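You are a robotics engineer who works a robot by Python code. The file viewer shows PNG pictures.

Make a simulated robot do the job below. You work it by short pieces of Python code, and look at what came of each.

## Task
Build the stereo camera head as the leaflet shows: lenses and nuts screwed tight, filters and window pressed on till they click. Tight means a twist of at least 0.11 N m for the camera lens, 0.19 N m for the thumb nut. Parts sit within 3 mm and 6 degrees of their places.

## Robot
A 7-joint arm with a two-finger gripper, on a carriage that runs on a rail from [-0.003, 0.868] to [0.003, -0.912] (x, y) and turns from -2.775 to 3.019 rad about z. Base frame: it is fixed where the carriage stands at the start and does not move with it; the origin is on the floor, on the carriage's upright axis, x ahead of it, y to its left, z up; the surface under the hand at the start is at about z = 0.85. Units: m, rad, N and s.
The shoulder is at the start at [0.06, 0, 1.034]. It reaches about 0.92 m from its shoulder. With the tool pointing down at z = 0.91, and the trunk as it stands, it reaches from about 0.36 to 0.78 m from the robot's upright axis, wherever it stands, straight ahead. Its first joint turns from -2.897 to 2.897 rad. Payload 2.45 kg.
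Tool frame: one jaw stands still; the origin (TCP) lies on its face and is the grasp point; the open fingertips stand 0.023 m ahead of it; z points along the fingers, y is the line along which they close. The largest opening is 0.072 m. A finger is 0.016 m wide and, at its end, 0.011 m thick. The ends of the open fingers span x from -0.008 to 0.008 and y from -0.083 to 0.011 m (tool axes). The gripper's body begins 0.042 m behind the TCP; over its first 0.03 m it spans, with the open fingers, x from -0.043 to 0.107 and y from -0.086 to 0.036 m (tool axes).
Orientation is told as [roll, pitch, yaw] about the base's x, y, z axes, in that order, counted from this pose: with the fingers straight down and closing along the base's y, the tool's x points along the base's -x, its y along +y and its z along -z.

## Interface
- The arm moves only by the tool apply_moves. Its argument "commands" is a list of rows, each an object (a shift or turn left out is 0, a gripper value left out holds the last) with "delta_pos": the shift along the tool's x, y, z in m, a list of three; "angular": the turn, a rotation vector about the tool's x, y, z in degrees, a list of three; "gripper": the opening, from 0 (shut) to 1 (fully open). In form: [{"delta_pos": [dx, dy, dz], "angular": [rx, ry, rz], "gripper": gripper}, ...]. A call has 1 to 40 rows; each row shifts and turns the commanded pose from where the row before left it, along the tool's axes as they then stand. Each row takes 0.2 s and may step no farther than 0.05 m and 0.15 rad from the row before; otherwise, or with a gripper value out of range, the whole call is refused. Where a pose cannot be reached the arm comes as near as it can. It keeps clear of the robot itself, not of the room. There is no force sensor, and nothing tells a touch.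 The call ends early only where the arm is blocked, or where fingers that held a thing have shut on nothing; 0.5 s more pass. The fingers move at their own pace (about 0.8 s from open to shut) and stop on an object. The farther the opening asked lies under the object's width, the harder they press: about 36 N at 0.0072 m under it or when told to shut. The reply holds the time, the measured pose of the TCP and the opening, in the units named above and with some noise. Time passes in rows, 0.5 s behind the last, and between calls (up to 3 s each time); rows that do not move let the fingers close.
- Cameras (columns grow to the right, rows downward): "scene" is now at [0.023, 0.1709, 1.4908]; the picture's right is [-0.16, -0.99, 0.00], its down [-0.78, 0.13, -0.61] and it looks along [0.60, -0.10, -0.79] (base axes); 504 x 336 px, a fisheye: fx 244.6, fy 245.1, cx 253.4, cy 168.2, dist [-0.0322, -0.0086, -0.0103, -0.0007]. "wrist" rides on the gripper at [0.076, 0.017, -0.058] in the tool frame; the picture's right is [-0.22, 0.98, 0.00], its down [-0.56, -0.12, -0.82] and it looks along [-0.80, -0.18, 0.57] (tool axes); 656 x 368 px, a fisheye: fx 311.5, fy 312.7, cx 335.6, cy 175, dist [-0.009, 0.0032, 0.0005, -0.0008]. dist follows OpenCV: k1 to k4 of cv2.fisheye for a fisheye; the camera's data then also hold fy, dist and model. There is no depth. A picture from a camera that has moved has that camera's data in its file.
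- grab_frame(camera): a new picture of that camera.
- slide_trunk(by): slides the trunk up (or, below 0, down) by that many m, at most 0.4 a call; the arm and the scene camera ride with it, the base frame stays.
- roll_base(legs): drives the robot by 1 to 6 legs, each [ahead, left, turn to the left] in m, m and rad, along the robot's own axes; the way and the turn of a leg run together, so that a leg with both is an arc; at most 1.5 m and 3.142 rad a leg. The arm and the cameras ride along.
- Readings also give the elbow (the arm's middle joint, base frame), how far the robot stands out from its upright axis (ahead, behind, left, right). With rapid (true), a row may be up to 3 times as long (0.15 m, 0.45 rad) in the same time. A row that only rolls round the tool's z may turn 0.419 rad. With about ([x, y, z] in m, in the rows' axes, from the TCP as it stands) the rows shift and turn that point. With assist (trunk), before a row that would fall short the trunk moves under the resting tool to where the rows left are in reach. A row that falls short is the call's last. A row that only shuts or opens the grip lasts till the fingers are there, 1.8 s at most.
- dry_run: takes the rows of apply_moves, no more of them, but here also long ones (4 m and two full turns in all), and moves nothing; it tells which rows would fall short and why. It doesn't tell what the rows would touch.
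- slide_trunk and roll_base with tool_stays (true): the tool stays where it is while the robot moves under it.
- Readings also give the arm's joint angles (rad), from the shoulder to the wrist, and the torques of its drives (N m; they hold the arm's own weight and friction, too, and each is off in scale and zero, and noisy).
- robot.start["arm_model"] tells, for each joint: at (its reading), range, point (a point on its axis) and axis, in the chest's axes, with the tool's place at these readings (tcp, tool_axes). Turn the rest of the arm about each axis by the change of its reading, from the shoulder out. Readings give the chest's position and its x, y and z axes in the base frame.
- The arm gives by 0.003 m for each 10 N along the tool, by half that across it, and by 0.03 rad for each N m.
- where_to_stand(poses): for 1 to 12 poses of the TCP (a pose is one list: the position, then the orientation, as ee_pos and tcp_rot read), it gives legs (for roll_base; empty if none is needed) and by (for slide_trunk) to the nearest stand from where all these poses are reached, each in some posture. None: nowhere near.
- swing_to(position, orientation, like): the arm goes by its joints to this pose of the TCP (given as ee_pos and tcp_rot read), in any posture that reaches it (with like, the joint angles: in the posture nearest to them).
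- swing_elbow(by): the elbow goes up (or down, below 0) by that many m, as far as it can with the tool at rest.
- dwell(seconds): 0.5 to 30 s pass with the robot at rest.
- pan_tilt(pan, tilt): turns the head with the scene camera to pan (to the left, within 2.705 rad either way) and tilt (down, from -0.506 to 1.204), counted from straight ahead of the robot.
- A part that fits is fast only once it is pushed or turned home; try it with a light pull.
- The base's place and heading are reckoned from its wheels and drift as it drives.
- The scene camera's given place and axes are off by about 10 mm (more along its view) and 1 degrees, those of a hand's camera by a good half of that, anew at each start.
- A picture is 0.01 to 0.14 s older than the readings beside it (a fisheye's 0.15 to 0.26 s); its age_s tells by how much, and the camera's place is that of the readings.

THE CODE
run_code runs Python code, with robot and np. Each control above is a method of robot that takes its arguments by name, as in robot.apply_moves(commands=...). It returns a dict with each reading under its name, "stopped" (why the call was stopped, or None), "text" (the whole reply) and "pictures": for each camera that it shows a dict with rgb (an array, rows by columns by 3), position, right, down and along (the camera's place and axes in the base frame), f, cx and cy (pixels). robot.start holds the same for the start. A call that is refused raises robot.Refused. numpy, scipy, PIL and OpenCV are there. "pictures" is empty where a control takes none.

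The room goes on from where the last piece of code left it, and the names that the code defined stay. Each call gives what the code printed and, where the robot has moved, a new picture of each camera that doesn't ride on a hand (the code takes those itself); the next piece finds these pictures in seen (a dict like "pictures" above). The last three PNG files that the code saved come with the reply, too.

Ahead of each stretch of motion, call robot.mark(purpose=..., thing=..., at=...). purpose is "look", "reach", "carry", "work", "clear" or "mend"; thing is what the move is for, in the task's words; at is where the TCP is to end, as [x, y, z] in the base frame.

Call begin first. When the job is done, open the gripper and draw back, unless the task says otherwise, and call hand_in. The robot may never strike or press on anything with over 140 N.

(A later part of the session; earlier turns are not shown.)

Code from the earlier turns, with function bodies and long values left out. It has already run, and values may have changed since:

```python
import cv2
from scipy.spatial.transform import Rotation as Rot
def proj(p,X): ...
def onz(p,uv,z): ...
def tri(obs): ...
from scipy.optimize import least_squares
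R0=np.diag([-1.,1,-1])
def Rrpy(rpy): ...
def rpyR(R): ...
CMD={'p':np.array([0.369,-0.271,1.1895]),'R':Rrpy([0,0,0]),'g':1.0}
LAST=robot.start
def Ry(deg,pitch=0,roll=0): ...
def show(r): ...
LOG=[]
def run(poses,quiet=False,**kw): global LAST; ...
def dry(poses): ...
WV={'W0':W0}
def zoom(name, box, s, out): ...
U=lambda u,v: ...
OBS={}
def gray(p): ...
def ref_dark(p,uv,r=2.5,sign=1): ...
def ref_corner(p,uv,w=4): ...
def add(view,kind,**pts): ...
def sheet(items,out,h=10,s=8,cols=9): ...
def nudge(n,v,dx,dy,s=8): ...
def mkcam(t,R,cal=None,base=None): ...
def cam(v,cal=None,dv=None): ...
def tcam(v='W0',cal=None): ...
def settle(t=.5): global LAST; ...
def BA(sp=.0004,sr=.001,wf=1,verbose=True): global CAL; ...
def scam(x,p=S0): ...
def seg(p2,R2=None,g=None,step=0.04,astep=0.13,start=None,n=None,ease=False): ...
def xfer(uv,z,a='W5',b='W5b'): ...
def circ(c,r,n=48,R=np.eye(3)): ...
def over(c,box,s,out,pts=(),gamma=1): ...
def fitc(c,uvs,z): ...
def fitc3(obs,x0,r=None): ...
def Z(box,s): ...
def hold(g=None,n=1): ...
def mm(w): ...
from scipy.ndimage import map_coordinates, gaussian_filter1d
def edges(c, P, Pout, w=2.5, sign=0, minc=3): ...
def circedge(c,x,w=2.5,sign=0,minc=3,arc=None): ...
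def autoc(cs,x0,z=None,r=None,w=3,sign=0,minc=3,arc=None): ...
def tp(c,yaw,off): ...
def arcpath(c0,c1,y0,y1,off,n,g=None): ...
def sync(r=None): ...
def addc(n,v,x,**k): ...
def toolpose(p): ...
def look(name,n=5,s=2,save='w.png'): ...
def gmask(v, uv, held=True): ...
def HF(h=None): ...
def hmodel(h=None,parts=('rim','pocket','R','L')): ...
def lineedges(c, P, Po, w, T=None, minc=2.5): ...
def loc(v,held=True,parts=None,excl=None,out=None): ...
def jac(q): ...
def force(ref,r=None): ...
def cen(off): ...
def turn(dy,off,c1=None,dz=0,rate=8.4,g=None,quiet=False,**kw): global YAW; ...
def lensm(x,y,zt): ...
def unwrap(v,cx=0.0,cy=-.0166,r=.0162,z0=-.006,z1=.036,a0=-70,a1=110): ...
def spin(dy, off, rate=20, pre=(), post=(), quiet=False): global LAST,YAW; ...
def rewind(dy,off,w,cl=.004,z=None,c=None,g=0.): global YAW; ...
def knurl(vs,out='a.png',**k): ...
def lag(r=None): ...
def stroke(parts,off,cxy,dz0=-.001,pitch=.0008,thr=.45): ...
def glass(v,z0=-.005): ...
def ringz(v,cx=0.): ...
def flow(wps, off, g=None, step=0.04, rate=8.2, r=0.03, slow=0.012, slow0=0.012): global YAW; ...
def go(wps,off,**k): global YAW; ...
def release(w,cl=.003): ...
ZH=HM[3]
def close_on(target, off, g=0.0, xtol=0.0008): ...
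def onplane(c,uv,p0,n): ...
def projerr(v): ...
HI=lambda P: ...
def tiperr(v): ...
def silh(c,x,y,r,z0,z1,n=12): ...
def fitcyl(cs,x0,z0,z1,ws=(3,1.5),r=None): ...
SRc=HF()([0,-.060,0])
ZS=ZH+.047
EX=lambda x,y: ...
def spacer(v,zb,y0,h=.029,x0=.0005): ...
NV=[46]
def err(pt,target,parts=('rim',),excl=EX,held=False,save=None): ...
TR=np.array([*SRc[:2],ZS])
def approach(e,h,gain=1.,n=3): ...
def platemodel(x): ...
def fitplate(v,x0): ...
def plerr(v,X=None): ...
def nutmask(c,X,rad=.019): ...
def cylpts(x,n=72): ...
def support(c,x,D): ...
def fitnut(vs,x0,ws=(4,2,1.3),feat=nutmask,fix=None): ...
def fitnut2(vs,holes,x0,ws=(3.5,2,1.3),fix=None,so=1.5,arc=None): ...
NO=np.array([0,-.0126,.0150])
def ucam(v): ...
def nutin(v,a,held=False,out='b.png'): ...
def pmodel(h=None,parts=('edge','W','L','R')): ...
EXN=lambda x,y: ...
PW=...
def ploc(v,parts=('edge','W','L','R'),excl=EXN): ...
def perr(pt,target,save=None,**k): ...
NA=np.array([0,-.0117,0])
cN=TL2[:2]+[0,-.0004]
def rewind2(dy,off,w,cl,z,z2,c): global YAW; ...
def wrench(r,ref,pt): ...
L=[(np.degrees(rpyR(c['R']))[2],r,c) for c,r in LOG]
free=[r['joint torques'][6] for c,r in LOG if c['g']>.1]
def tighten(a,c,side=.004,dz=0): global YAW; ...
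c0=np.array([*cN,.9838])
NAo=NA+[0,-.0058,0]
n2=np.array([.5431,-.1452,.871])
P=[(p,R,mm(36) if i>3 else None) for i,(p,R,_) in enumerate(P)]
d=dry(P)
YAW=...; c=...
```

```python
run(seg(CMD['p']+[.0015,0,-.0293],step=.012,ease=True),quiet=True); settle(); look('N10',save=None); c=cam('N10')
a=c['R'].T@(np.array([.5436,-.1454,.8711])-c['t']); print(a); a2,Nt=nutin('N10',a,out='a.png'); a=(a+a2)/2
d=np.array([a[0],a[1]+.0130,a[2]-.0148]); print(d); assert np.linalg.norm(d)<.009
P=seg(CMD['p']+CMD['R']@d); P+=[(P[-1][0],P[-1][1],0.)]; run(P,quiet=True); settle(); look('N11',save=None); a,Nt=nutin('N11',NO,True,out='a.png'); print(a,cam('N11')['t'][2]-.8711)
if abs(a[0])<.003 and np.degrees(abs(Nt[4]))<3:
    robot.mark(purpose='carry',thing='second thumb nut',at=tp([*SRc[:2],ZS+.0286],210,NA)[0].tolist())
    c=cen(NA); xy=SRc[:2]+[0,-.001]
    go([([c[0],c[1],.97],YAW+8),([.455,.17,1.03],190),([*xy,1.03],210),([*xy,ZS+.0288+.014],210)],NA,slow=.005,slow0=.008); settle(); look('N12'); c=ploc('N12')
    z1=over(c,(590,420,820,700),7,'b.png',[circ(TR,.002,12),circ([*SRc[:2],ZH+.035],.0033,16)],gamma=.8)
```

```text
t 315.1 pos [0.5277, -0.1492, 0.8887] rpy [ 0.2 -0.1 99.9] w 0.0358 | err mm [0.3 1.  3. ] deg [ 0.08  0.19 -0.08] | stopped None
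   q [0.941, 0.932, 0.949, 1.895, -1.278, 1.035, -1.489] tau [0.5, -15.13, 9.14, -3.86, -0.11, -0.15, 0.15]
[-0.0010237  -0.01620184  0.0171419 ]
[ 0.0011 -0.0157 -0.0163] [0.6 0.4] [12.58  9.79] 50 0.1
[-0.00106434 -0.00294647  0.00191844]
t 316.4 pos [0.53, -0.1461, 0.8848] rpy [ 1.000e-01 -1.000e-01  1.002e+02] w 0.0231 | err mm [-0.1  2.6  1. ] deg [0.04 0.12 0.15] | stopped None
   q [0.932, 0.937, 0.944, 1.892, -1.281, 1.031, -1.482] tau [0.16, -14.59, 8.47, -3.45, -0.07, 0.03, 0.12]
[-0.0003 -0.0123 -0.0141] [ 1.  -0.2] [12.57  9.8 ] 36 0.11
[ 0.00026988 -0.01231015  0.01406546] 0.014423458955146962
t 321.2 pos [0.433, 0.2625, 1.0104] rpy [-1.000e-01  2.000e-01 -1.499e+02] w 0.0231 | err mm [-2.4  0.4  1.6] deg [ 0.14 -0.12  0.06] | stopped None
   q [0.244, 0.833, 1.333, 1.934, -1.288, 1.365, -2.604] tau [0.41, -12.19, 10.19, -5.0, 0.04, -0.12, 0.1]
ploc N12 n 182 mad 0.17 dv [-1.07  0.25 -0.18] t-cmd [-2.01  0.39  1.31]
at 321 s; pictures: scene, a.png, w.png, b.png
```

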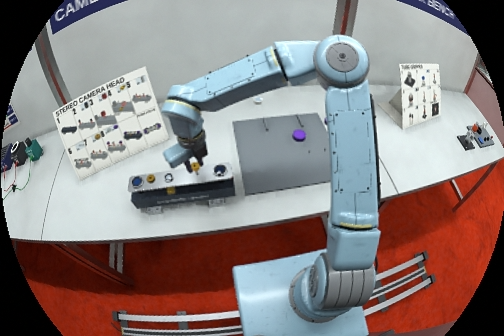

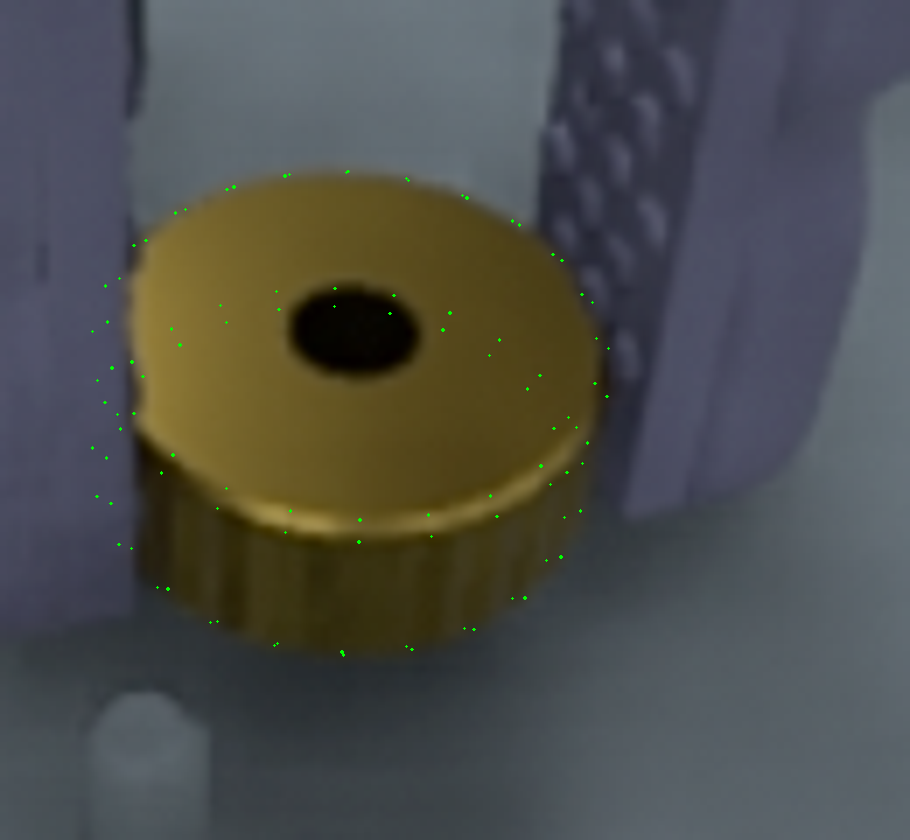

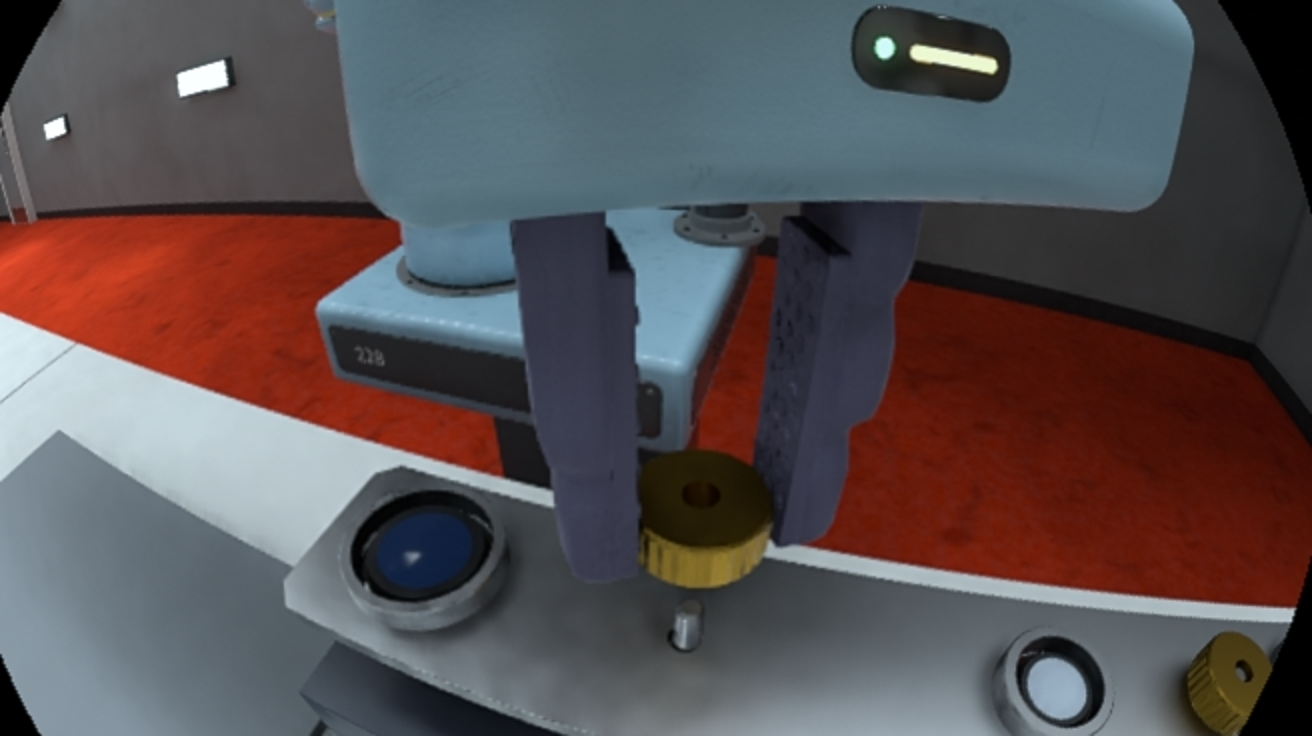

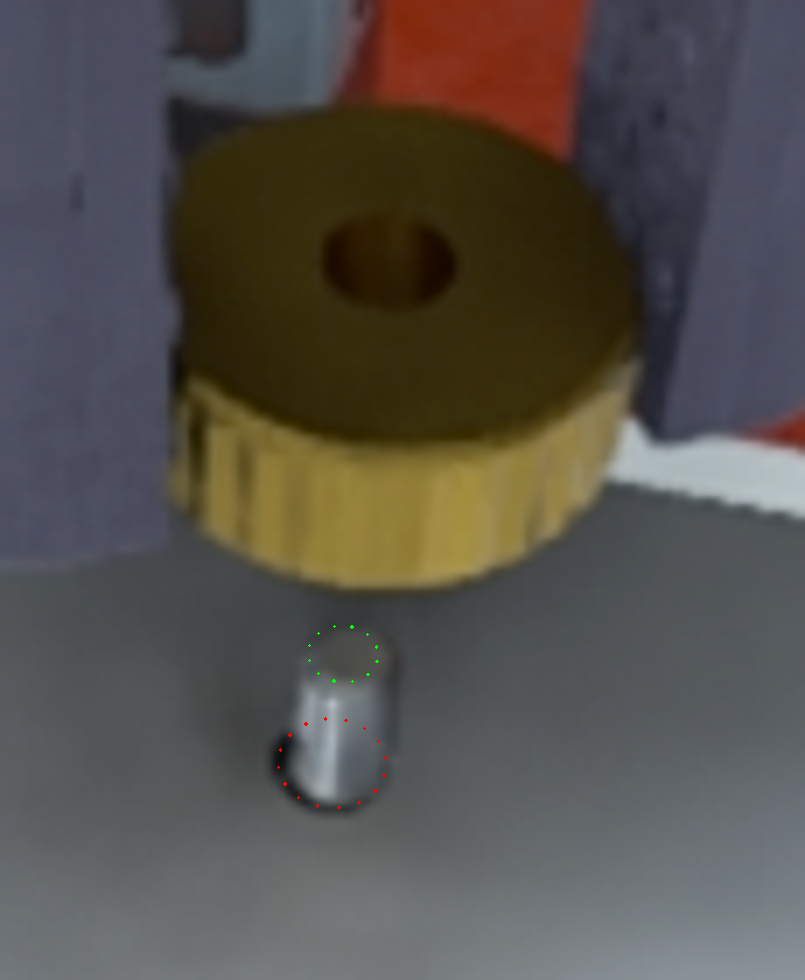

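```python
TR2=onz(c,z1(350,654),ZS); NB=np.array([.0001,-.0125,.0288]); e=c['t']+c['R']@NB-TR2; print(TR2,e)
approach(e,.002,n=4); e=perr(NB,TR2)
if np.hypot(*e[:2])>.0008: approach(e,min(e[2],.0015)); e=perr(NB,TR2)
if np.hypot(*e[:2])<.0008:
    REF=LAST; robot.mark(purpose='work',thing='second thumb nut',at=(CMD['p']+[0,0,-.014]).tolist())
    approach(e,-.005,.7,n=4); print(force(REF)); e=perr(NB,TR2)
    if e[2]<-.0038:
        approach(e,-.0115,.5,n=3); print(force(REF)); e=perr(NB,TR2)
over(cam('W%d'%(NV[0]-1)),(560,400,900,680),5,'b.png',gamma=.8);
```

```text
[0.42945139 0.27364192 0.96603835] [-0.0022221  -0.00019858  0.01532103]
t 322.7 pos [0.435, 0.2649, 0.9971] rpy [-1.000e-01  2.000e-01 -1.499e+02] w 0.0231 | err mm [-2.6  2.6  1.6] deg [ 0.14 -0.12  0.06] | stopped None
   q [0.23, 0.852, 1.309, 1.939, -1.306, 1.34, -2.583] tau [0.27, -12.96, 9.81, -4.36, 0.08, -0.14, 0.09]
ploc W57 n 178 mad 0.11 dv [-0.35 -0.42 -0.88] t-cmd [-1.47  1.39  1.03]
W57 ERR mm [0.54 1.   1.73]
t 323.5 pos [0.435, 0.2649, 0.9972] rpy [-1.000e-01  2.000e-01 -1.499e+02] w 0.0231 | err mm [-2.1  3.6  1.9] deg [ 0.14 -0.12  0.06] | stopped None
   q [0.23, 0.852, 1.309, 1.939, -1.306, 1.34, -2.583] tau [0.32, -12.33, 10.31, -4.42, 0.08, -0.14, 0.13]
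ploc W58 n 177 mad 0.18 dv [-0.33 -0.4  -0.84] t-cmd [-0.91  2.4   1.39]
W58 ERR mm [0.56 1.01 1.87]
at 324 s; pictures: scene, b.png
```

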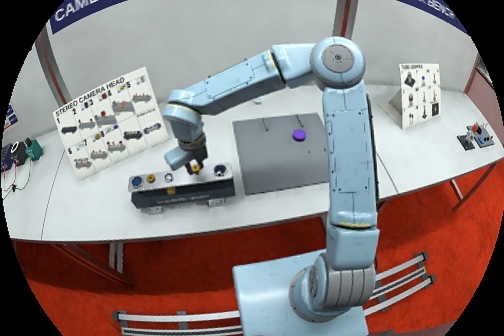

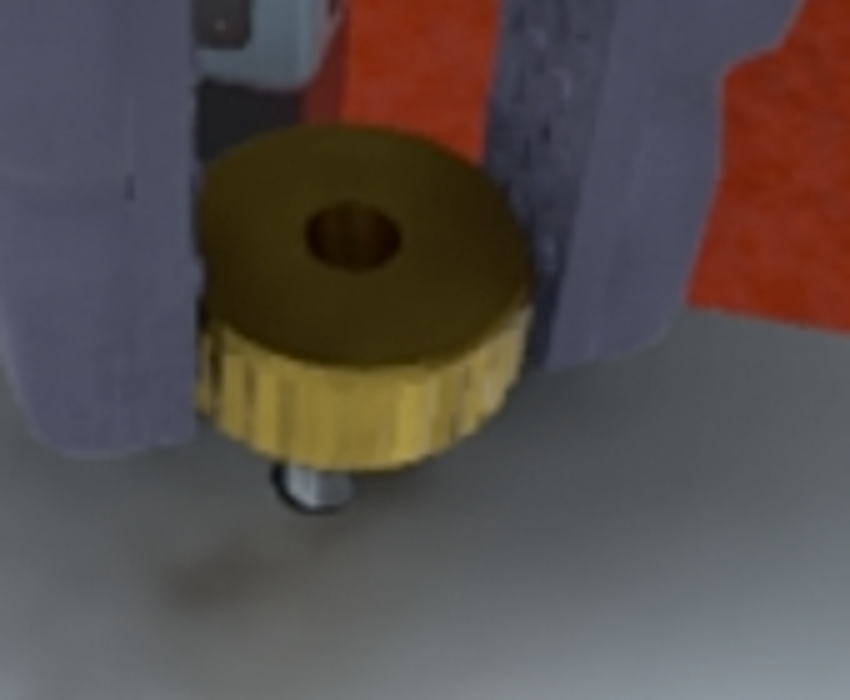

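```python
REF=LAST; robot.mark(purpose='work',thing='second thumb nut',at=(CMD['p']+[0,0,-.014]).tolist())
run(seg(CMD['p']+[0,0,-.0065],step=.002),quiet=True); settle(); print(force(REF)); e=perr(NB,TR2)
if e[2]<-.0038:
    approach(e,-.0115,.5,n=3); print(force(REF)); e=perr(NB,TR2)
over(cam('W%d'%(NV[0]-1)),(560,400,900,680),5,'b.png',gamma=.8);
```

```text
t 325.1 pos [0.4366, 0.2633, 0.9916] rpy [-3.000e-01 -1.000e-01 -1.497e+02] w 0.0231 | err mm [-0.5  2.   2.8] deg [0.19 0.24 0.29] | stopped None
   q [0.229, 0.86, 1.299, 1.946, -1.311, 1.328, -2.574] tau [0.99, -12.34, 9.14, -4.98, -0.57, -0.23, 0.14]
[ 3.3 -0.9 -1.5]
ploc W59 n 181 mad 0.18 dv [-0.81 -0.07 -0.89] t-cmd [-0.69  1.48  1.78]
W59 ERR mm [ 0.64  0.11 -4.21]
t 326.4 pos [0.4343, 0.2626, 0.9864] rpy [-3.000e-01  1.000e-01 -1.497e+02] w 0.0231 | err mm [-2.5  1.3  4.9] deg [0.35 0.07 0.34] | stopped None
   q [0.225, 0.866, 1.293, 1.951, -1.316, 1.316, -2.562] tau [1.92, -11.45, 6.01, -3.72, -0.62, 0.06, 0.12]
[ 4.  -3.7 -8.1]
ploc W60 n 182 mad 0.16 dv [ 0.02  1.19 -0.33] t-cmd [-0.81  2.02  4.4 ]
W60 ERR mm [ 0.24  0.67 -8.86]
at 326 s; pictures: scene, b.png
```

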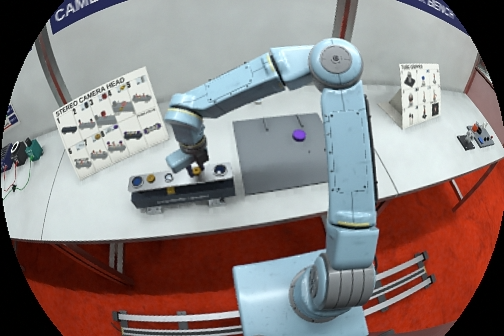

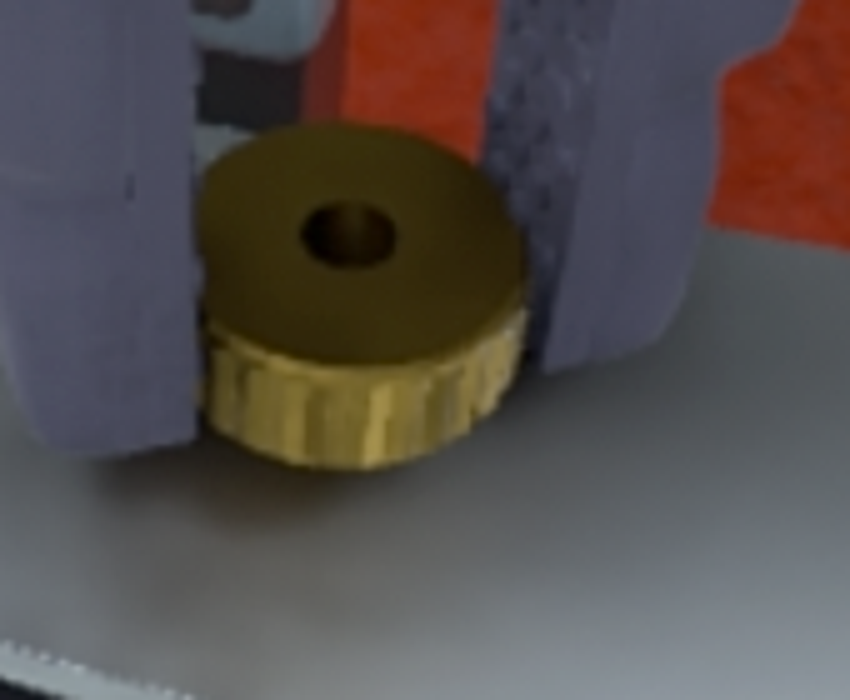

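```python
cN=TR2[:2]+[0,-.0003]
turn(-170,NA,cN,dz=.001,rate=11,rapid=True)
turn(-168,NA,cN,dz=-.0003,rate=12,rapid=True)
z0=LAST['ee_pos'][2]
run(seg([*CMD['p'][:2],z0+.0015],step=.0035)); print(z0,LAST['ee_pos'][2])
if LAST['ee_pos'][2]-z0<.001:
    for z2 in (.9838,.9832,.9828):
        rewind2(342,NA,32,.0043,.985,z2,cN)
        res=stroke([342],NA,cN,dz0=0,pitch=.0008,thr=.33)
        if res: break
settle(); look('N13',save=None); c=ploc('N13'); h=ref_dark(WV['N13'],U(697,496),13); print('nut top',onplane(c,h,TR2,c['R'][:,0])[2]-ZH,YAW)
over(c,(560,400,900,680),5,'b.png',gamma=.8);
```

```text
t 330.0 pos [0.4223, 0.2834, 0.9863] rpy [-0.2  0.  40.3] w 0.0231 | err mm [0.4 1.1 3.8] deg [-0.18 -0.15  0.28] | stopped None
   q [0.0, 0.637, 0.932, 1.95, -0.948, 1.049, 0.298] tau [-2.02, -11.51, 7.21, -5.2, 0.09, -0.93, 0.16]
t 333.2 pos [0.4403, 0.2659, 0.986] rpy [  -0.2   -0.2 -128.3] w 0.0228 | err mm [ 1.6 -0.2  3.8] deg [-0.03  0.24 -0.29] | stopped None
   q [-0.394, 0.48, 0.291, 1.934, -0.428, 0.883, 2.803] tau [-2.72, -12.12, 4.71, -4.94, 0.91, -0.04, 0.18]
t 333.7 pos [0.4402, 0.2659, 0.9862] rpy [-1.000e-01 -2.000e-01 -1.283e+02] w 0.0228 | err mm [ 1.5 -0.2 -1.3] deg [-0.11  0.23 -0.29] | stopped None
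   q [-0.396, 0.476, 0.288, 1.936, -0.428, 0.887, 2.803] tau [-1.6, -16.81, 4.45, -7.66, 0.67, 0.5, 0.15]
0.986 0.9862
t 339.8 pos [0.4353, 0.2639, 0.987] rpy [   0.3    0.2 -145.5] w 0.0237 | err mm [-0.7  0.3  3.2] deg [-0.16 -0.38  0.53] | stopped None
   q [0.223, 0.876, 1.307, 1.95, -1.344, 1.342, -2.628] tau [-2.6, -11.48, 11.96, -3.75, 0.65, -0.98, 0.12]
t 346.0 pos [0.4378, 0.2666, 0.9863] rpy [ 2.000e-01  1.000e-01 -1.276e+02] w 0.0237 | err mm [-0.9  0.5  3.3] deg [-0.1  -0.22  0.4 ] | stopped None
   q [-0.367, 0.48, 0.326, 1.937, -0.456, 0.883, 2.819] tau [-2.44, -12.66, 5.34, -5.64, 1.09, -0.03, 0.14]
t 352.0 pos [0.4364, 0.2639, 0.9867] rpy [ 1.000e-01  1.000e-01 -1.457e+02] w 0.0227 | err mm [0.4 0.3 3.5] deg [-0.03 -0.16  0.3 ] | stopped None
   q [0.229, 0.885, 1.318, 1.95, -1.351, 1.351, -2.625] tau [-2.6, -12.33, 11.05, -3.16, 0.73, -0.36, 0.18]
t 358.2 pos [0.4374, 0.2646, 0.9864] rpy [ 0.000e+00 -1.000e-01 -1.277e+02] w 0.022 | err mm [-1.3 -1.5  4. ] deg [-0.05  0.04  0.35] | stopped None
   q [-0.363, 0.48, 0.333, 1.939, -0.456, 0.883, 2.819] tau [-1.18, -13.27, 5.08, -6.59, 0.9, -0.11, 0.12]
t 364.3 pos [0.4359, 0.2625, 0.9877] rpy [-1.000e-01 -1.000e-01 -1.452e+02] w 0.0235 | err mm [-0.1 -1.1  4.9] deg [0.01 0.08 0.76] | stopped None
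   q [0.229, 0.89, 1.321, 1.946, -1.354, 1.36, -2.637] tau [-1.72, -12.11, 12.48, -3.75, 0.75, -0.78, 0.16]
t 370.5 pos [0.4384, 0.2674, 0.9872] rpy [   0.3    0.  -127. ] w 0.0235 | err mm [-0.3  1.3  5.2] deg [-0.17 -0.23  0.98] | stopped None
   q [-0.342, 0.483, 0.361, 1.936, -0.48, 0.888, 2.829] tau [-2.51, -12.34, 5.1, -5.7, 1.01, 0.23, 0.17]
RESISTS
t 371.0 pos [0.4384, 0.2673, 0.9872] rpy [   0.3    0.  -127.1] w 0.0235 | err mm [-0.3  1.2  5.2] deg [-0.17 -0.23  0.92] | stopped None
   q [-0.342, 0.483, 0.36, 1.936, -0.48, 0.888, 2.829] tau [-2.12, -12.29, 5.9, -5.42, 0.95, 0.22, 0.15]
ploc N13 n 113 mad 0.17 dv [-0.1  -0.16 -0.62] t-cmd [0.93 0.94 4.75]
nut top 0.049168563977721624 -128
at 371 s; pictures: scene, b.png
```

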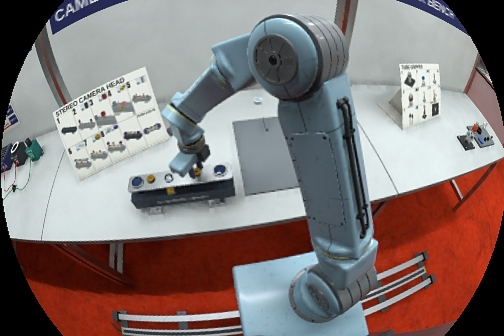

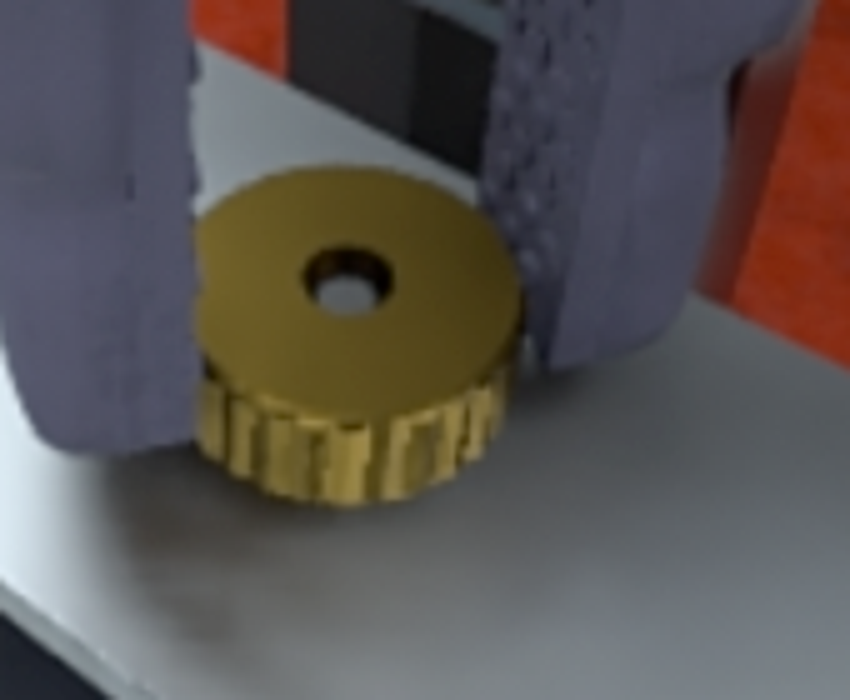

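```python
def rows_from(poses,start=None,ret=False):
    p,R=(CMD['p'].copy(),CMD['R'].copy()) if start is None else start
    rows=[]; prev=None
    for (p2,R2,g) in poses:
        d=np.round(R.T@(p2-p),4); a=np.round(np.degrees(Rot.from_matrix(R.T@R2).as_rotvec()),1)
        if prev is not None and np.allclose(prev[0],p2,atol=1e-7) and np.allclose(prev[1],R2,atol=1e-7): d*=0; a*=0
        row={'delta_pos':[float(v) for v in d],'angular':[float(v) for v in a]}
        if g is not None: row['gripper']=float(np.clip(g,0,1))
        rows.append(row); p=p+R@d; R=R@Rot.from_rotvec(np.radians(a)).as_matrix(); prev=(p2,R2)
    return (rows,p,R) if ret else rows
def run(poses,quiet=False,**kw):
    global LAST
    for i in range(0,len(poses),40):
        ch=poses[i:i+40]; rows,p,R=rows_from(ch,ret=True)
        r=robot.apply_moves(commands=rows,**kw); LAST=r; CMD['p'],CMD['R']=p,R
        for c in ch:
            if c[2] is not None: CMD['g']=c[2]
        LOG.append((dict(CMD),{k:v for k,v in r.items() if k!='pictures'}))
        if r['stopped']:
            print(r['text']); show(r); raise RuntimeError('stopped')
    if not quiet: show(r)
    return r
YAW=-127.4; CMD['p']=CMD['p']+[0,0,.0038]; CMD['R']=Ry(YAW)
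rewind2(230,NA,32,.0043,.985,.9826,cN)
turn(-70,NA,cN,rate=12,rapid=True); RG=LAST
tighten(70,cN,dz=.0003)
settle(); look('N14',save=None); c=ploc('N14'); h=ref_dark(WV['N14'],U(697,496),13); print('nut top',onplane(c,h,TR2,c['R'][:,0])[2]-ZH,YAW)
over(c,(0,0,1312,736),2,'w.png');
```

```text
t 375.7 pos [0.4173, 0.2725, 0.9842] rpy [1.000e-01 1.000e-01 1.027e+02] w 0.0235 | err mm [-0.7  1.7  1.6] deg [-0.12  0.03  0.07] | stopped None
   q [0.138, 0.742, 1.148, 1.984, -1.147, 1.161, -0.684] tau [-0.24, -11.79, 9.15, -3.92, 0.54, 0.44, 0.14]
t 377.4 pos [0.424, 0.2839, 0.9844] rpy [-0.1 -0.3 32.7] w 0.0235 | err mm [0.9 0.7 1.8] deg [ 0.11 -0.27  0.06] | stopped None
   q [0.009, 0.653, 0.949, 1.944, -0.969, 1.056, 0.44] tau [-2.26, -12.14, 8.58, -3.01, 1.0, 0.43, 0.29]
t 379.3 pos [0.4328, 0.2859, 0.9837] rpy [  0.4  -0.1 -36.2] w 0.0221 | err mm [-1.3  6.4  0.8] deg [ 0.29 -0.29  1.19] | stopped None
   q [-0.129, 0.571, 0.712, 1.923, -0.752, 0.96, 1.489] tau [3.52, -12.4, 0.95, -2.75, 0.1, 2.54, 0.52]
lag 1.189262928439342
t 379.8 pos [0.4328, 0.2859, 0.9837] rpy [  0.5   0.  -36.5] w 0.0221 | err mm [-1.3  6.4  0.8] deg [ 0.37 -0.28  0.9 ] | stopped None
   q [-0.131, 0.571, 0.71, 1.923, -0.752, 0.958, 1.491] tau [4.46, -12.42, 1.21, -2.45, 0.11, 2.03, 0.42]
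ploc N14 n 29 mad 0.42 dv [-0.68 -0.   -0.47] t-cmd [-1.31  5.56  0.14]
nut top 0.04910348294157063 -37.400000000000006
at 380 s; pictures: scene, w.png
```

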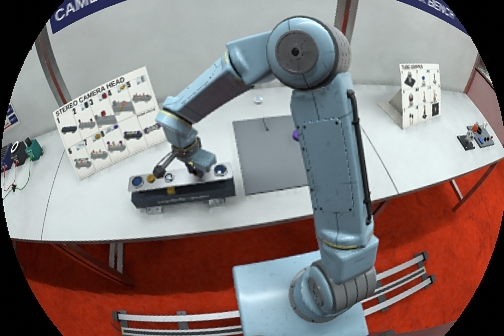

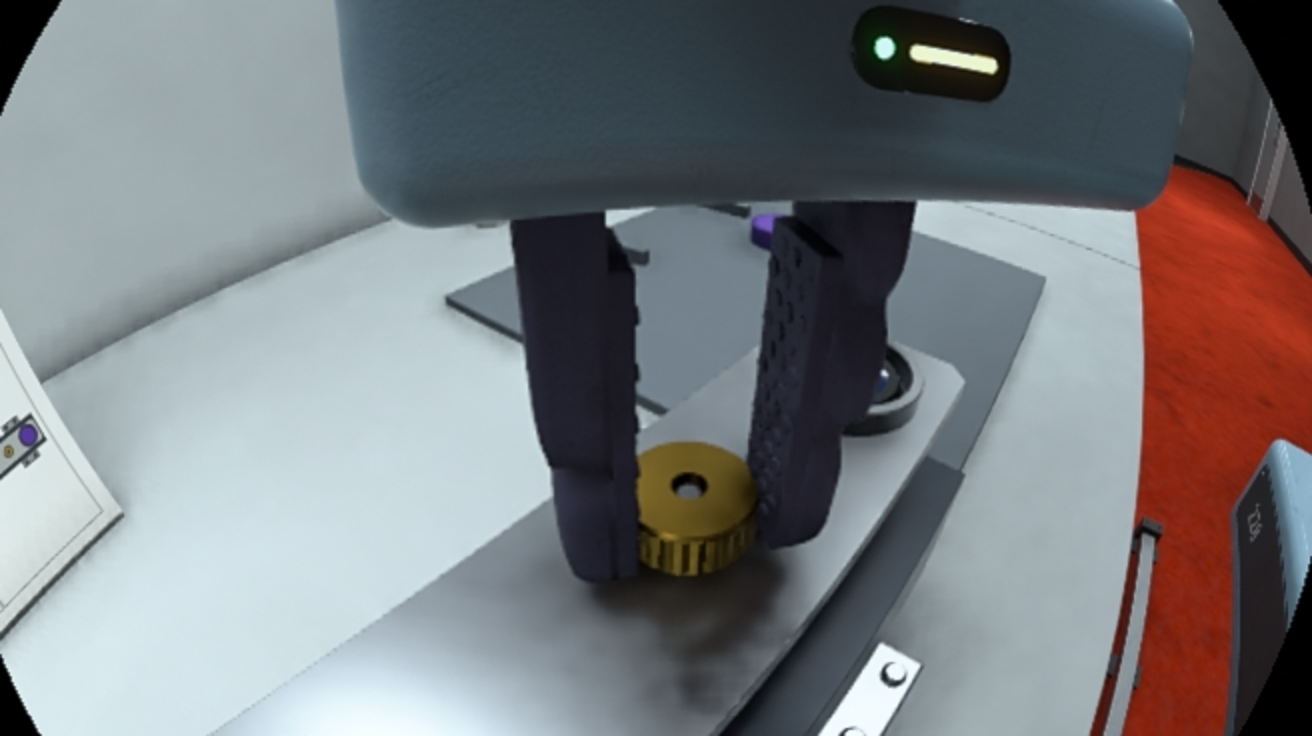

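```python
rr=[r for c,r in LOG if r['time_s']==379.3][0]; ref={'joint torques':[0,-12.4,5.4,-5.4,0,.1,.133]}
print(wrench(rr,ref,np.array([0,-.0115,.018])).round(2),wrench(LAST,ref,np.array([0,-.0115,.018])).round(2),wrench(RG,{'joint torques':[0,-12.4,7,-5.2,0,.05,.133]},np.array([0,-.0115,.018])).round(2))
def fitdisc(vs,x0,fun,ws=(4,2,1.3),so=1.,fix=None,arc=None):
    nv=len(vs); x=np.r_[x0,np.zeros(2*nv)]; a=np.arange(48)*np.pi/24; D=np.c_[np.cos(a),np.sin(a)]
    for w in ws:
        E=[]
        for i,c in enumerate(vs):
            uv=support(c,x,D)+x[7+2*i:9+2*i]; t=np.arange(-w,w+.01,.1); S=uv[:,None]+t[None,:,None]*D[:,None]
            V=map_coordinates(fun(c['rgb'].astype(float)),[S[...,1],S[...,0]],order=3,mode='nearest'); G=gaussian_filter1d(V,4,axis=1,order=1,mode='nearest')*10; j=G.argmax(1)
            ok=(j>1)&(j<len(t)-2)&(G.max(1)>.45*np.median(G.max(1)))
            if arc is not None: ok&=arc(D)
            E.append((c,((uv+t[j][:,None]*D)*D).sum(1),ok))
        def f(y):
            r=[]
            for i,(c,h,ok) in enumerate(E):
                o=y[7+2*i:9+2*i]; r+=[(((support(c,y,D)+o)*D).sum(1)-h)[ok],o*.3/so]
            return np.concatenate(r+[[(y[k]-v)*1e4 for k,v in (fix or {}).items()]])
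        s=least_squares(f,x,loss='soft_l1',f_scale=.3,x_scale=[1e-3]*3+[.05]*2+[1e-3]*2+[1]*(2*nv)); x=s.x
    print(x[:3].round(4),np.degrees(x[3:5]).round(1),(x[5:7]*1e3).round(2),len(s.fun),round(float(np.median(abs(s.fun))),2)); return x[:7]
GR=lambda im:im[...,1]
F1=fitdisc([cam(v) for v in ['P1','P2','W37','W38','P3','W14']],[.611,-.0905,.872,0,0,.024,.015],GR,fix={3:0,4:0})
f2,_=tri([(cam('P1'),U(1121,399)),(cam('P2'),U(1169,272)),(cam('W37'),U(313,186)),(cam('P3'),U(1125,308))]); print(f2,_)
F2=fitdisc([cam(v) for v in ['P1','P2','W37','W38','P3','W9']],[*f2,0,0,.024,.015],GR,fix={3:0,4:0})
wn,_=tri([(cam(v),uv) for v,uv in OBS['win'].items()]+[(cam('N9'),U(1180,295)),(cam('W45'),U(929,234))]); print(wn,_)
over(cam('N9'),(1130,265,1230,350),16,'a.png',[circ(wn,.0175,32),circ(wn-[0,0,.015],.0175,32)]);
```

```text
[ -0.3  -10.6    1.87  -0.47   0.92  -0.46] [ -1.94 -13.57   1.19   0.71   0.45  -0.36] [-7.32  0.55 -0.64  0.16 -0.36 -0.09]
[ 0.61  -0.09   0.874] [-0. -0.] [24.56 16.27] 268 0.09
[ 0.68014112 -0.25219995  0.86371913] [array([0.4, 0.4]), array([-0.4, -0.2]), array([-0. ,  0.6]), array([ 0.2, -0.5])]
[ 0.6735 -0.2443  0.8683] [ 0. -0.] [23.93 15.53] 284 0.11
[0.856745   0.01726247 0.86459243] [array([ 0. , -0.1]), array([-0.,  0.]), array([ 0.4, -0. ]), array([-0.5,  0.4]), array([-0.3, -0.2])]
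at 380 s; pictures: a.png
```

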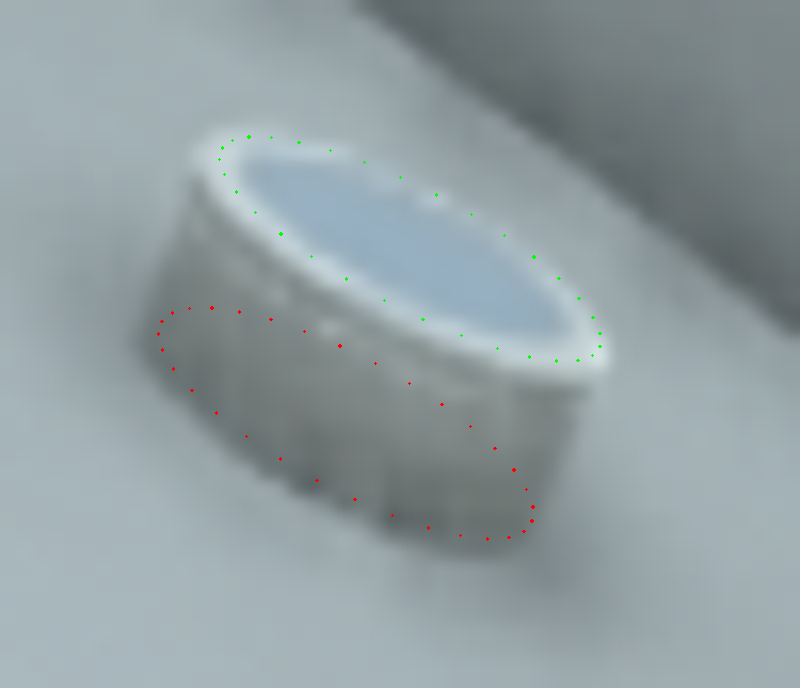

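```python
for th in (18,20,22,24,26):
    R=Ry(0,-th); p=np.array([.8567,.0172,.860])-R@np.array([0,-.024,.016]); print(th,p.round(4),robot.where_to_stand(poses=[[*p,0,-np.radians(th),0]])['text'].replace('\n',' '))
robot.mark(purpose='clear',thing='second thumb nut',at=[*CMD['p'][:2],1.02])
c0=np.array([*cN,.9833])
run([(*tp(c0,YAW,NA),None),(*tp(c0,YAW,NA),mm(32)),(*tp(c0+[0,0,.003],YAW,NA+[0,-.004,0]),None)],quiet=True)
f1=np.array([.611,-.0907,.8725]); FO=np.array([0,-.0247,0]); FOo=FO+[0,-.006,0]
robot.mark(purpose='reach',thing='filter',at=tp([*f1[:2],.8835],-50,FO)[0].tolist())
c=cen(FOo); P=flow([([c[0],c[1],1.025],YAW),([f1[0],f1[1]-.002,.965],-50),([f1[0],f1[1]-.002,.92],-50)],FOo); P=[(p,R,mm(62) if i>3 else None) for i,(p,R,_) in enumerate(P)]
run(P,quiet=True); YAW=-50.; settle(); look('F1'); c=cam('F1')
Fa=fitdisc([c],[*f1,0,0,.0247,.016],GR,fix={2:.8725,3:0,4:0},so=.02,arc=lambda D:D[:,0]<.6)
Fb=fitdisc([cam(v) for v in ['F1','P1','P2','W37','W38']],Fa,GR,fix={3:0,4:0})
over(c,(580,460,900,736),6,'b.png',[cylpts(Fa,32)],gamma=.8);
```

```text
18 [0.8518 0.0412 0.8752] legs: None by: None
20 [0.8512 0.0412 0.875 ] legs: None by: None
22 [0.8507 0.0412 0.8748] legs: None by: None
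24 [0.8502 0.0412 0.8746] legs: None by: None
26 [0.8497 0.0412 0.8744] legs: None by: None
t 384.8 pos [0.6329, -0.0696, 0.9221] rpy [ -0.1   0.  -50.1] w 0.062 | err mm [-1.6  3.4  2.1] deg [-0.04  0.04 -0.08] | stopped None
   q [0.449, 0.848, 0.539, 1.534, -0.798, 1.059, 0.85] tau [0.11, -17.05, 5.38, -5.41, -0.14, 0.11, 0.1]
[ 0.6108 -0.0907  0.8725] [ 0. -0.] [24.92 17.18] 38 0.1
[ 0.61   -0.089   0.8749] [ 0. -0.] [24.49 16.19] 224 0.1
at 385 s; pictures: scene, w.png, b.png
```

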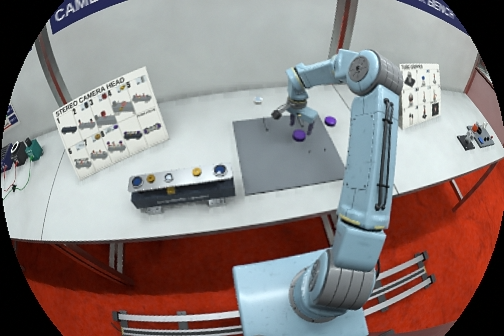

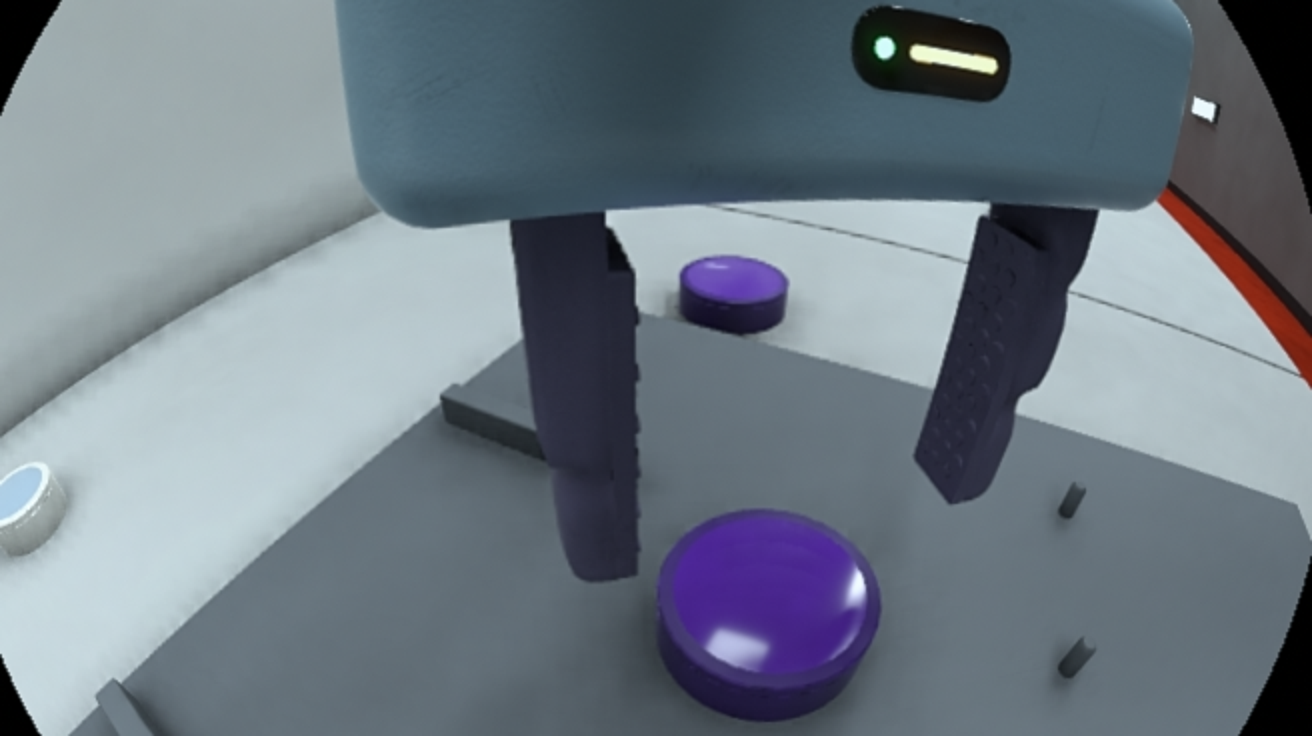

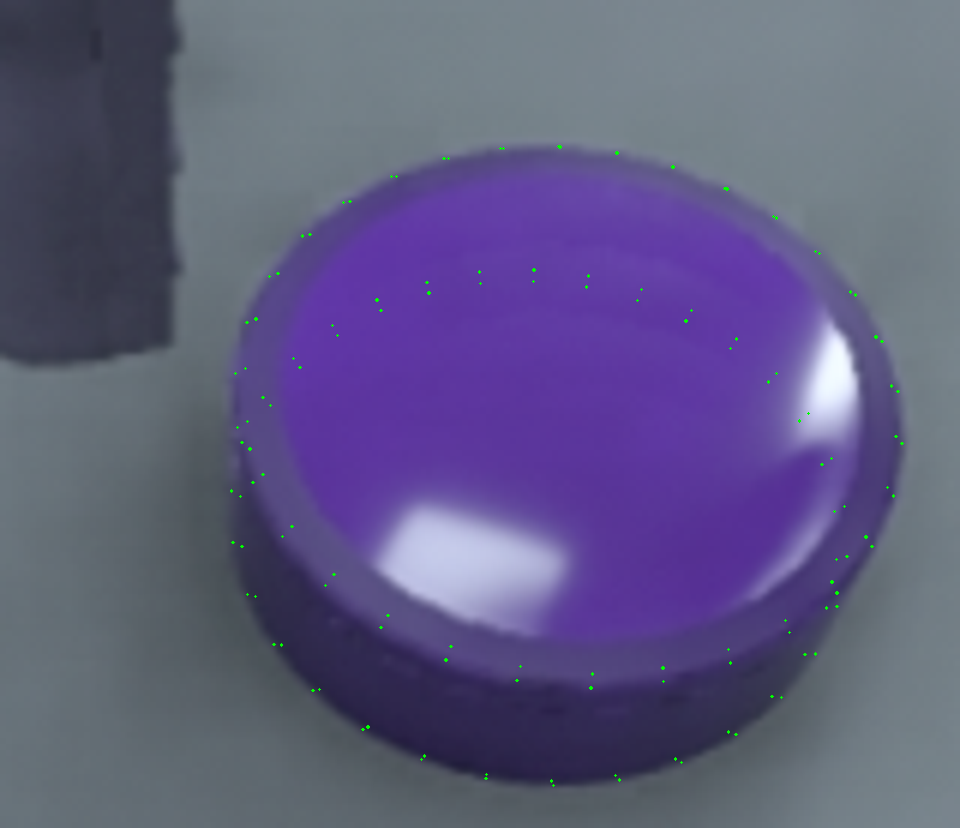

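```python
f1=np.array([.6105,-.0902,.8732])
def discin(v,a,r=.0248,h=.017,held=False,out='b.png',fz=None,fun=GR):
    uc=ucam(v); b=R0@a; fix={5:r,6:h}
    if fz is not None: fix[2]=-fz
    Nt=fitdisc([uc],[*b,0,0,r,h],fun,ws=(5,2.5,1.3),fix=fix,so=.02,arc=(lambda D:abs(D[:,1])>.5))
    if out: over(uc,(590,340,1000,680),5,out,[cylpts(Nt,32)],gamma=.8)
    return R0@Nt[:3],Nt
run(seg(CMD['p']+[.001,-.001,-.038],step=.014,ease=True),quiet=True); settle(); look('F2',save=None); c=cam('F2'); a=c['R'].T@(f1-c['t']); print(a); a2,Nt=discin('F2',a,fz=a[2],out=None)
d=np.array([a2[0],a2[1]+.0252,a2[2]-.0103]); print(d); assert np.linalg.norm(d)<.011
P=seg(CMD['p']+CMD['R']@d); P+=[(P[-1][0],P[-1][1],0.)]; run(P,quiet=True); settle(); look('F3',save=None); fz=cam('F3')['t'][2]-f1[2]; a,Nt=discin('F3',np.array([0,-.025,fz]),fz=fz,out='a.png'); print(a)
if abs(a[0])<.003:
    FA=np.array([a[0],a[1],0]); FB=a+[0,0,.017]; CL=HF(PW)([0,.125,PW[6]]); CR=HF(PW)([0,-.125,PW[6]]); CW=HF(PW)([0,.025,PW[6]])
    robot.mark(purpose='carry',thing='filter',at=tp([*CL[:2],.954+FB[2]],-50,FA)[0].tolist())
    c=cen(FA); xy=CL[:2]+[.001,-.002]
    go([([c[0],c[1],.97],YAW),([.46,.28,1.04],YAW),([*xy,1.04],YAW),([*xy,CL[2]+FB[2]+.03],YAW)],FA,slow=.007,slow0=.008); settle(); look('F4',save=None)
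    EXF=lambda x,y:(x>600)&(x<960)&(y<660)
    c=ploc('F4',parts=('edge','W','R'),excl=EXF); print(c['t']+c['R']@FB-CL)
    over(c,(0,0,1312,736),2,'w.png',[pmodel()[0]]);
```

```text
t 386.5 pos [0.635, -0.0718, 0.8838] rpy [ -0.1   0.  -50. ] w 0.062 | err mm [-0.5  2.2  1.8] deg [-0.07  0.09 -0.02] | stopped None
   q [0.433, 0.906, 0.508, 1.541, -0.801, 0.977, 0.894] tau [0.44, -17.37, 5.23, -5.08, -0.08, 0.09, 0.13]
[ 0.00139601 -0.0312901   0.01126137]
[ 0.0003 -0.0316 -0.0112] [-0.2  0.3] [25.04 17.  ] 35 0.11
[-0.00026087 -0.0064144   0.00094993]
t 388.2 pos [0.629, -0.0775, 0.8837] rpy [ -0.1   0.  -50. ] w 0.0485 | err mm [-1.8  0.9  2.6] deg [-0.07  0.09 -0.02] | stopped None
   q [0.443, 0.899, 0.506, 1.564, -0.799, 0.962, 0.895] tau [0.1, -17.38, 5.13, -5.27, -0.06, 0.05, 0.13]
[-0.0002 -0.0255 -0.0106] [ 0.1 -0.4] [25.08 17.  ] 33 0.11
[ 0.00016984 -0.02551616  0.01058078]
t 393.3 pos [0.4466, 0.4751, 1.0185] rpy [  0.1   0.1 -49.9] w 0.0485 | err mm [-2.4  2.8  0.5] deg [ 0.08 -0.01  0.1 ] | stopped None
   q [-0.581, 0.815, 0.588, 1.267, -0.852, 1.407, 1.658] tau [0.0, -17.58, 5.58, -6.34, 0.05, 0.22, 0.1]
ploc F4 n 13 mad 0.45 dv [-0.43 -0.37  0.13] t-cmd [-2.14  3.5   0.02]
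[-0.00109556  0.00144655  0.03004881]
at 393 s; pictures: scene, a.png, w.png
```

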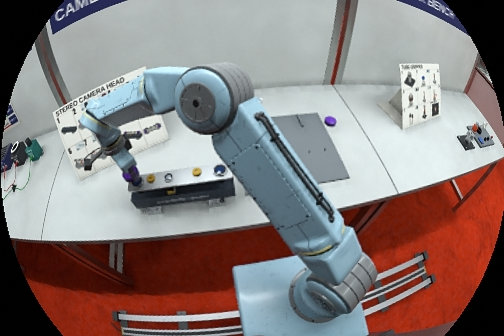

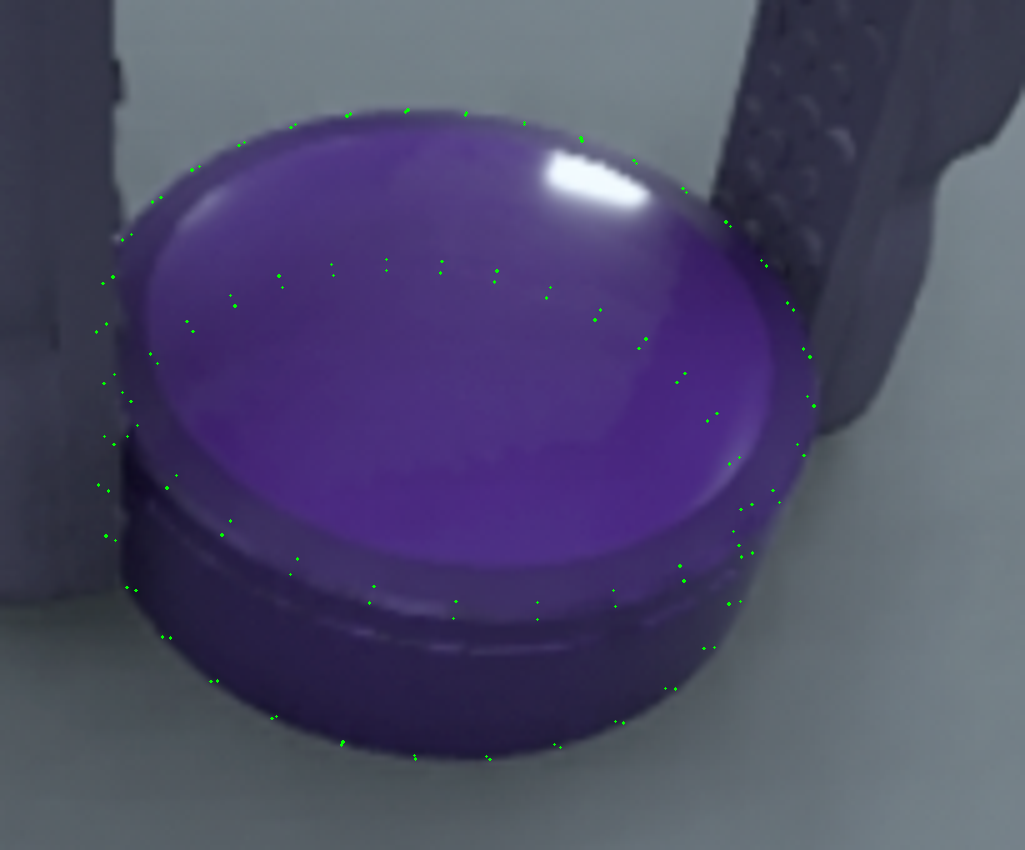

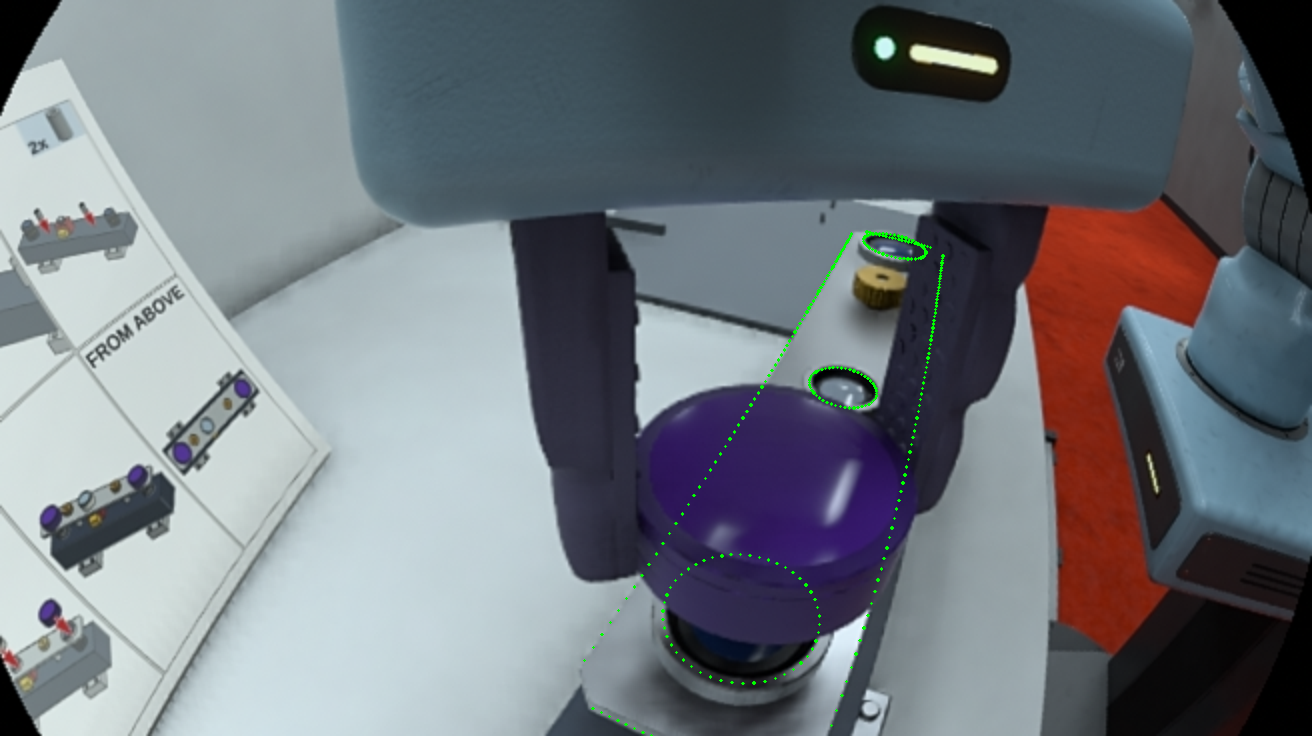

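```python
def hullmask(v,P,m=8):
    uv=proj(ucam(v),P); H=cv2.convexHull(np.c_[(655-uv[:,0])*2,(367-uv[:,1])*2].astype(np.float32))
    return lambda x,y:np.array([cv2.pointPolygonTest(H,(float(a),float(b)),True)>-m for a,b in zip(x,y)])
def gmask(v,uv,held=True):
    x=(655-uv[:,0])*2; y=(367-uv[:,1])*2; w=WV[v].get('w',.072)
    F=np.array([[sx*hw,-w-t,-z] for sx in(-1,1) for z,hw,T in((.023,.008,.011),(0,.01,.015),(-.045,.011,.018)) for t in(0,T)])
    return ((y<240)&(x>325))|((x>503+np.clip(y-220,0,400)*.11)&(x<648)&(y<590))|hullmask(v,F)(x,y)|(y>730)|(np.hypot(x-640,y-384)>665)
EXF=hullmask('F4',cylpts(Nt)); FB=np.array([.0005,-.0253,.0272]); FA=FB*[1,1,0]
c=ploc('F4',excl=EXF); e=c['t']+c['R']@FB-CL; print(e)
over(c,(540,520,900,736),7,'a.png',[pmodel()[0]],gamma=.8)
approach(e,.0025,n=5); e=perr(FB,CL,excl=EXF,parts=('edge','W','R'))
over(cam('W%d'%(NV[0]-1)),(500,200,1060,736),4,'b.png',[pmodel()[0]],gamma=.8);
```

```text
ploc F4 n 104 mad 0.22 dv [-0.26  0.8  -0.07] t-cmd [-1.98  4.67 -0.19]
[-0.00097232  0.00299934  0.03022166]
t 395.2 pos [0.4479, 0.4719, 0.992] rpy [  0.1   0.1 -49.9] w 0.0485 | err mm [-2.   2.6  1.7] deg [ 0.08 -0.01  0.1 ] | stopped None
   q [-0.559, 0.843, 0.606, 1.314, -0.864, 1.333, 1.71] tau [0.11, -17.94, 5.72, -6.19, 0.07, 0.11, 0.15]
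ploc W61 n 84 mad 0.24 dv [ 0.01 -0.87  0.06] t-cmd [-1.75  1.81  1.2 ]
W61 ERR mm [ 0.15 -2.83  3.93]
at 395 s; pictures: scene, a.png, b.png
```

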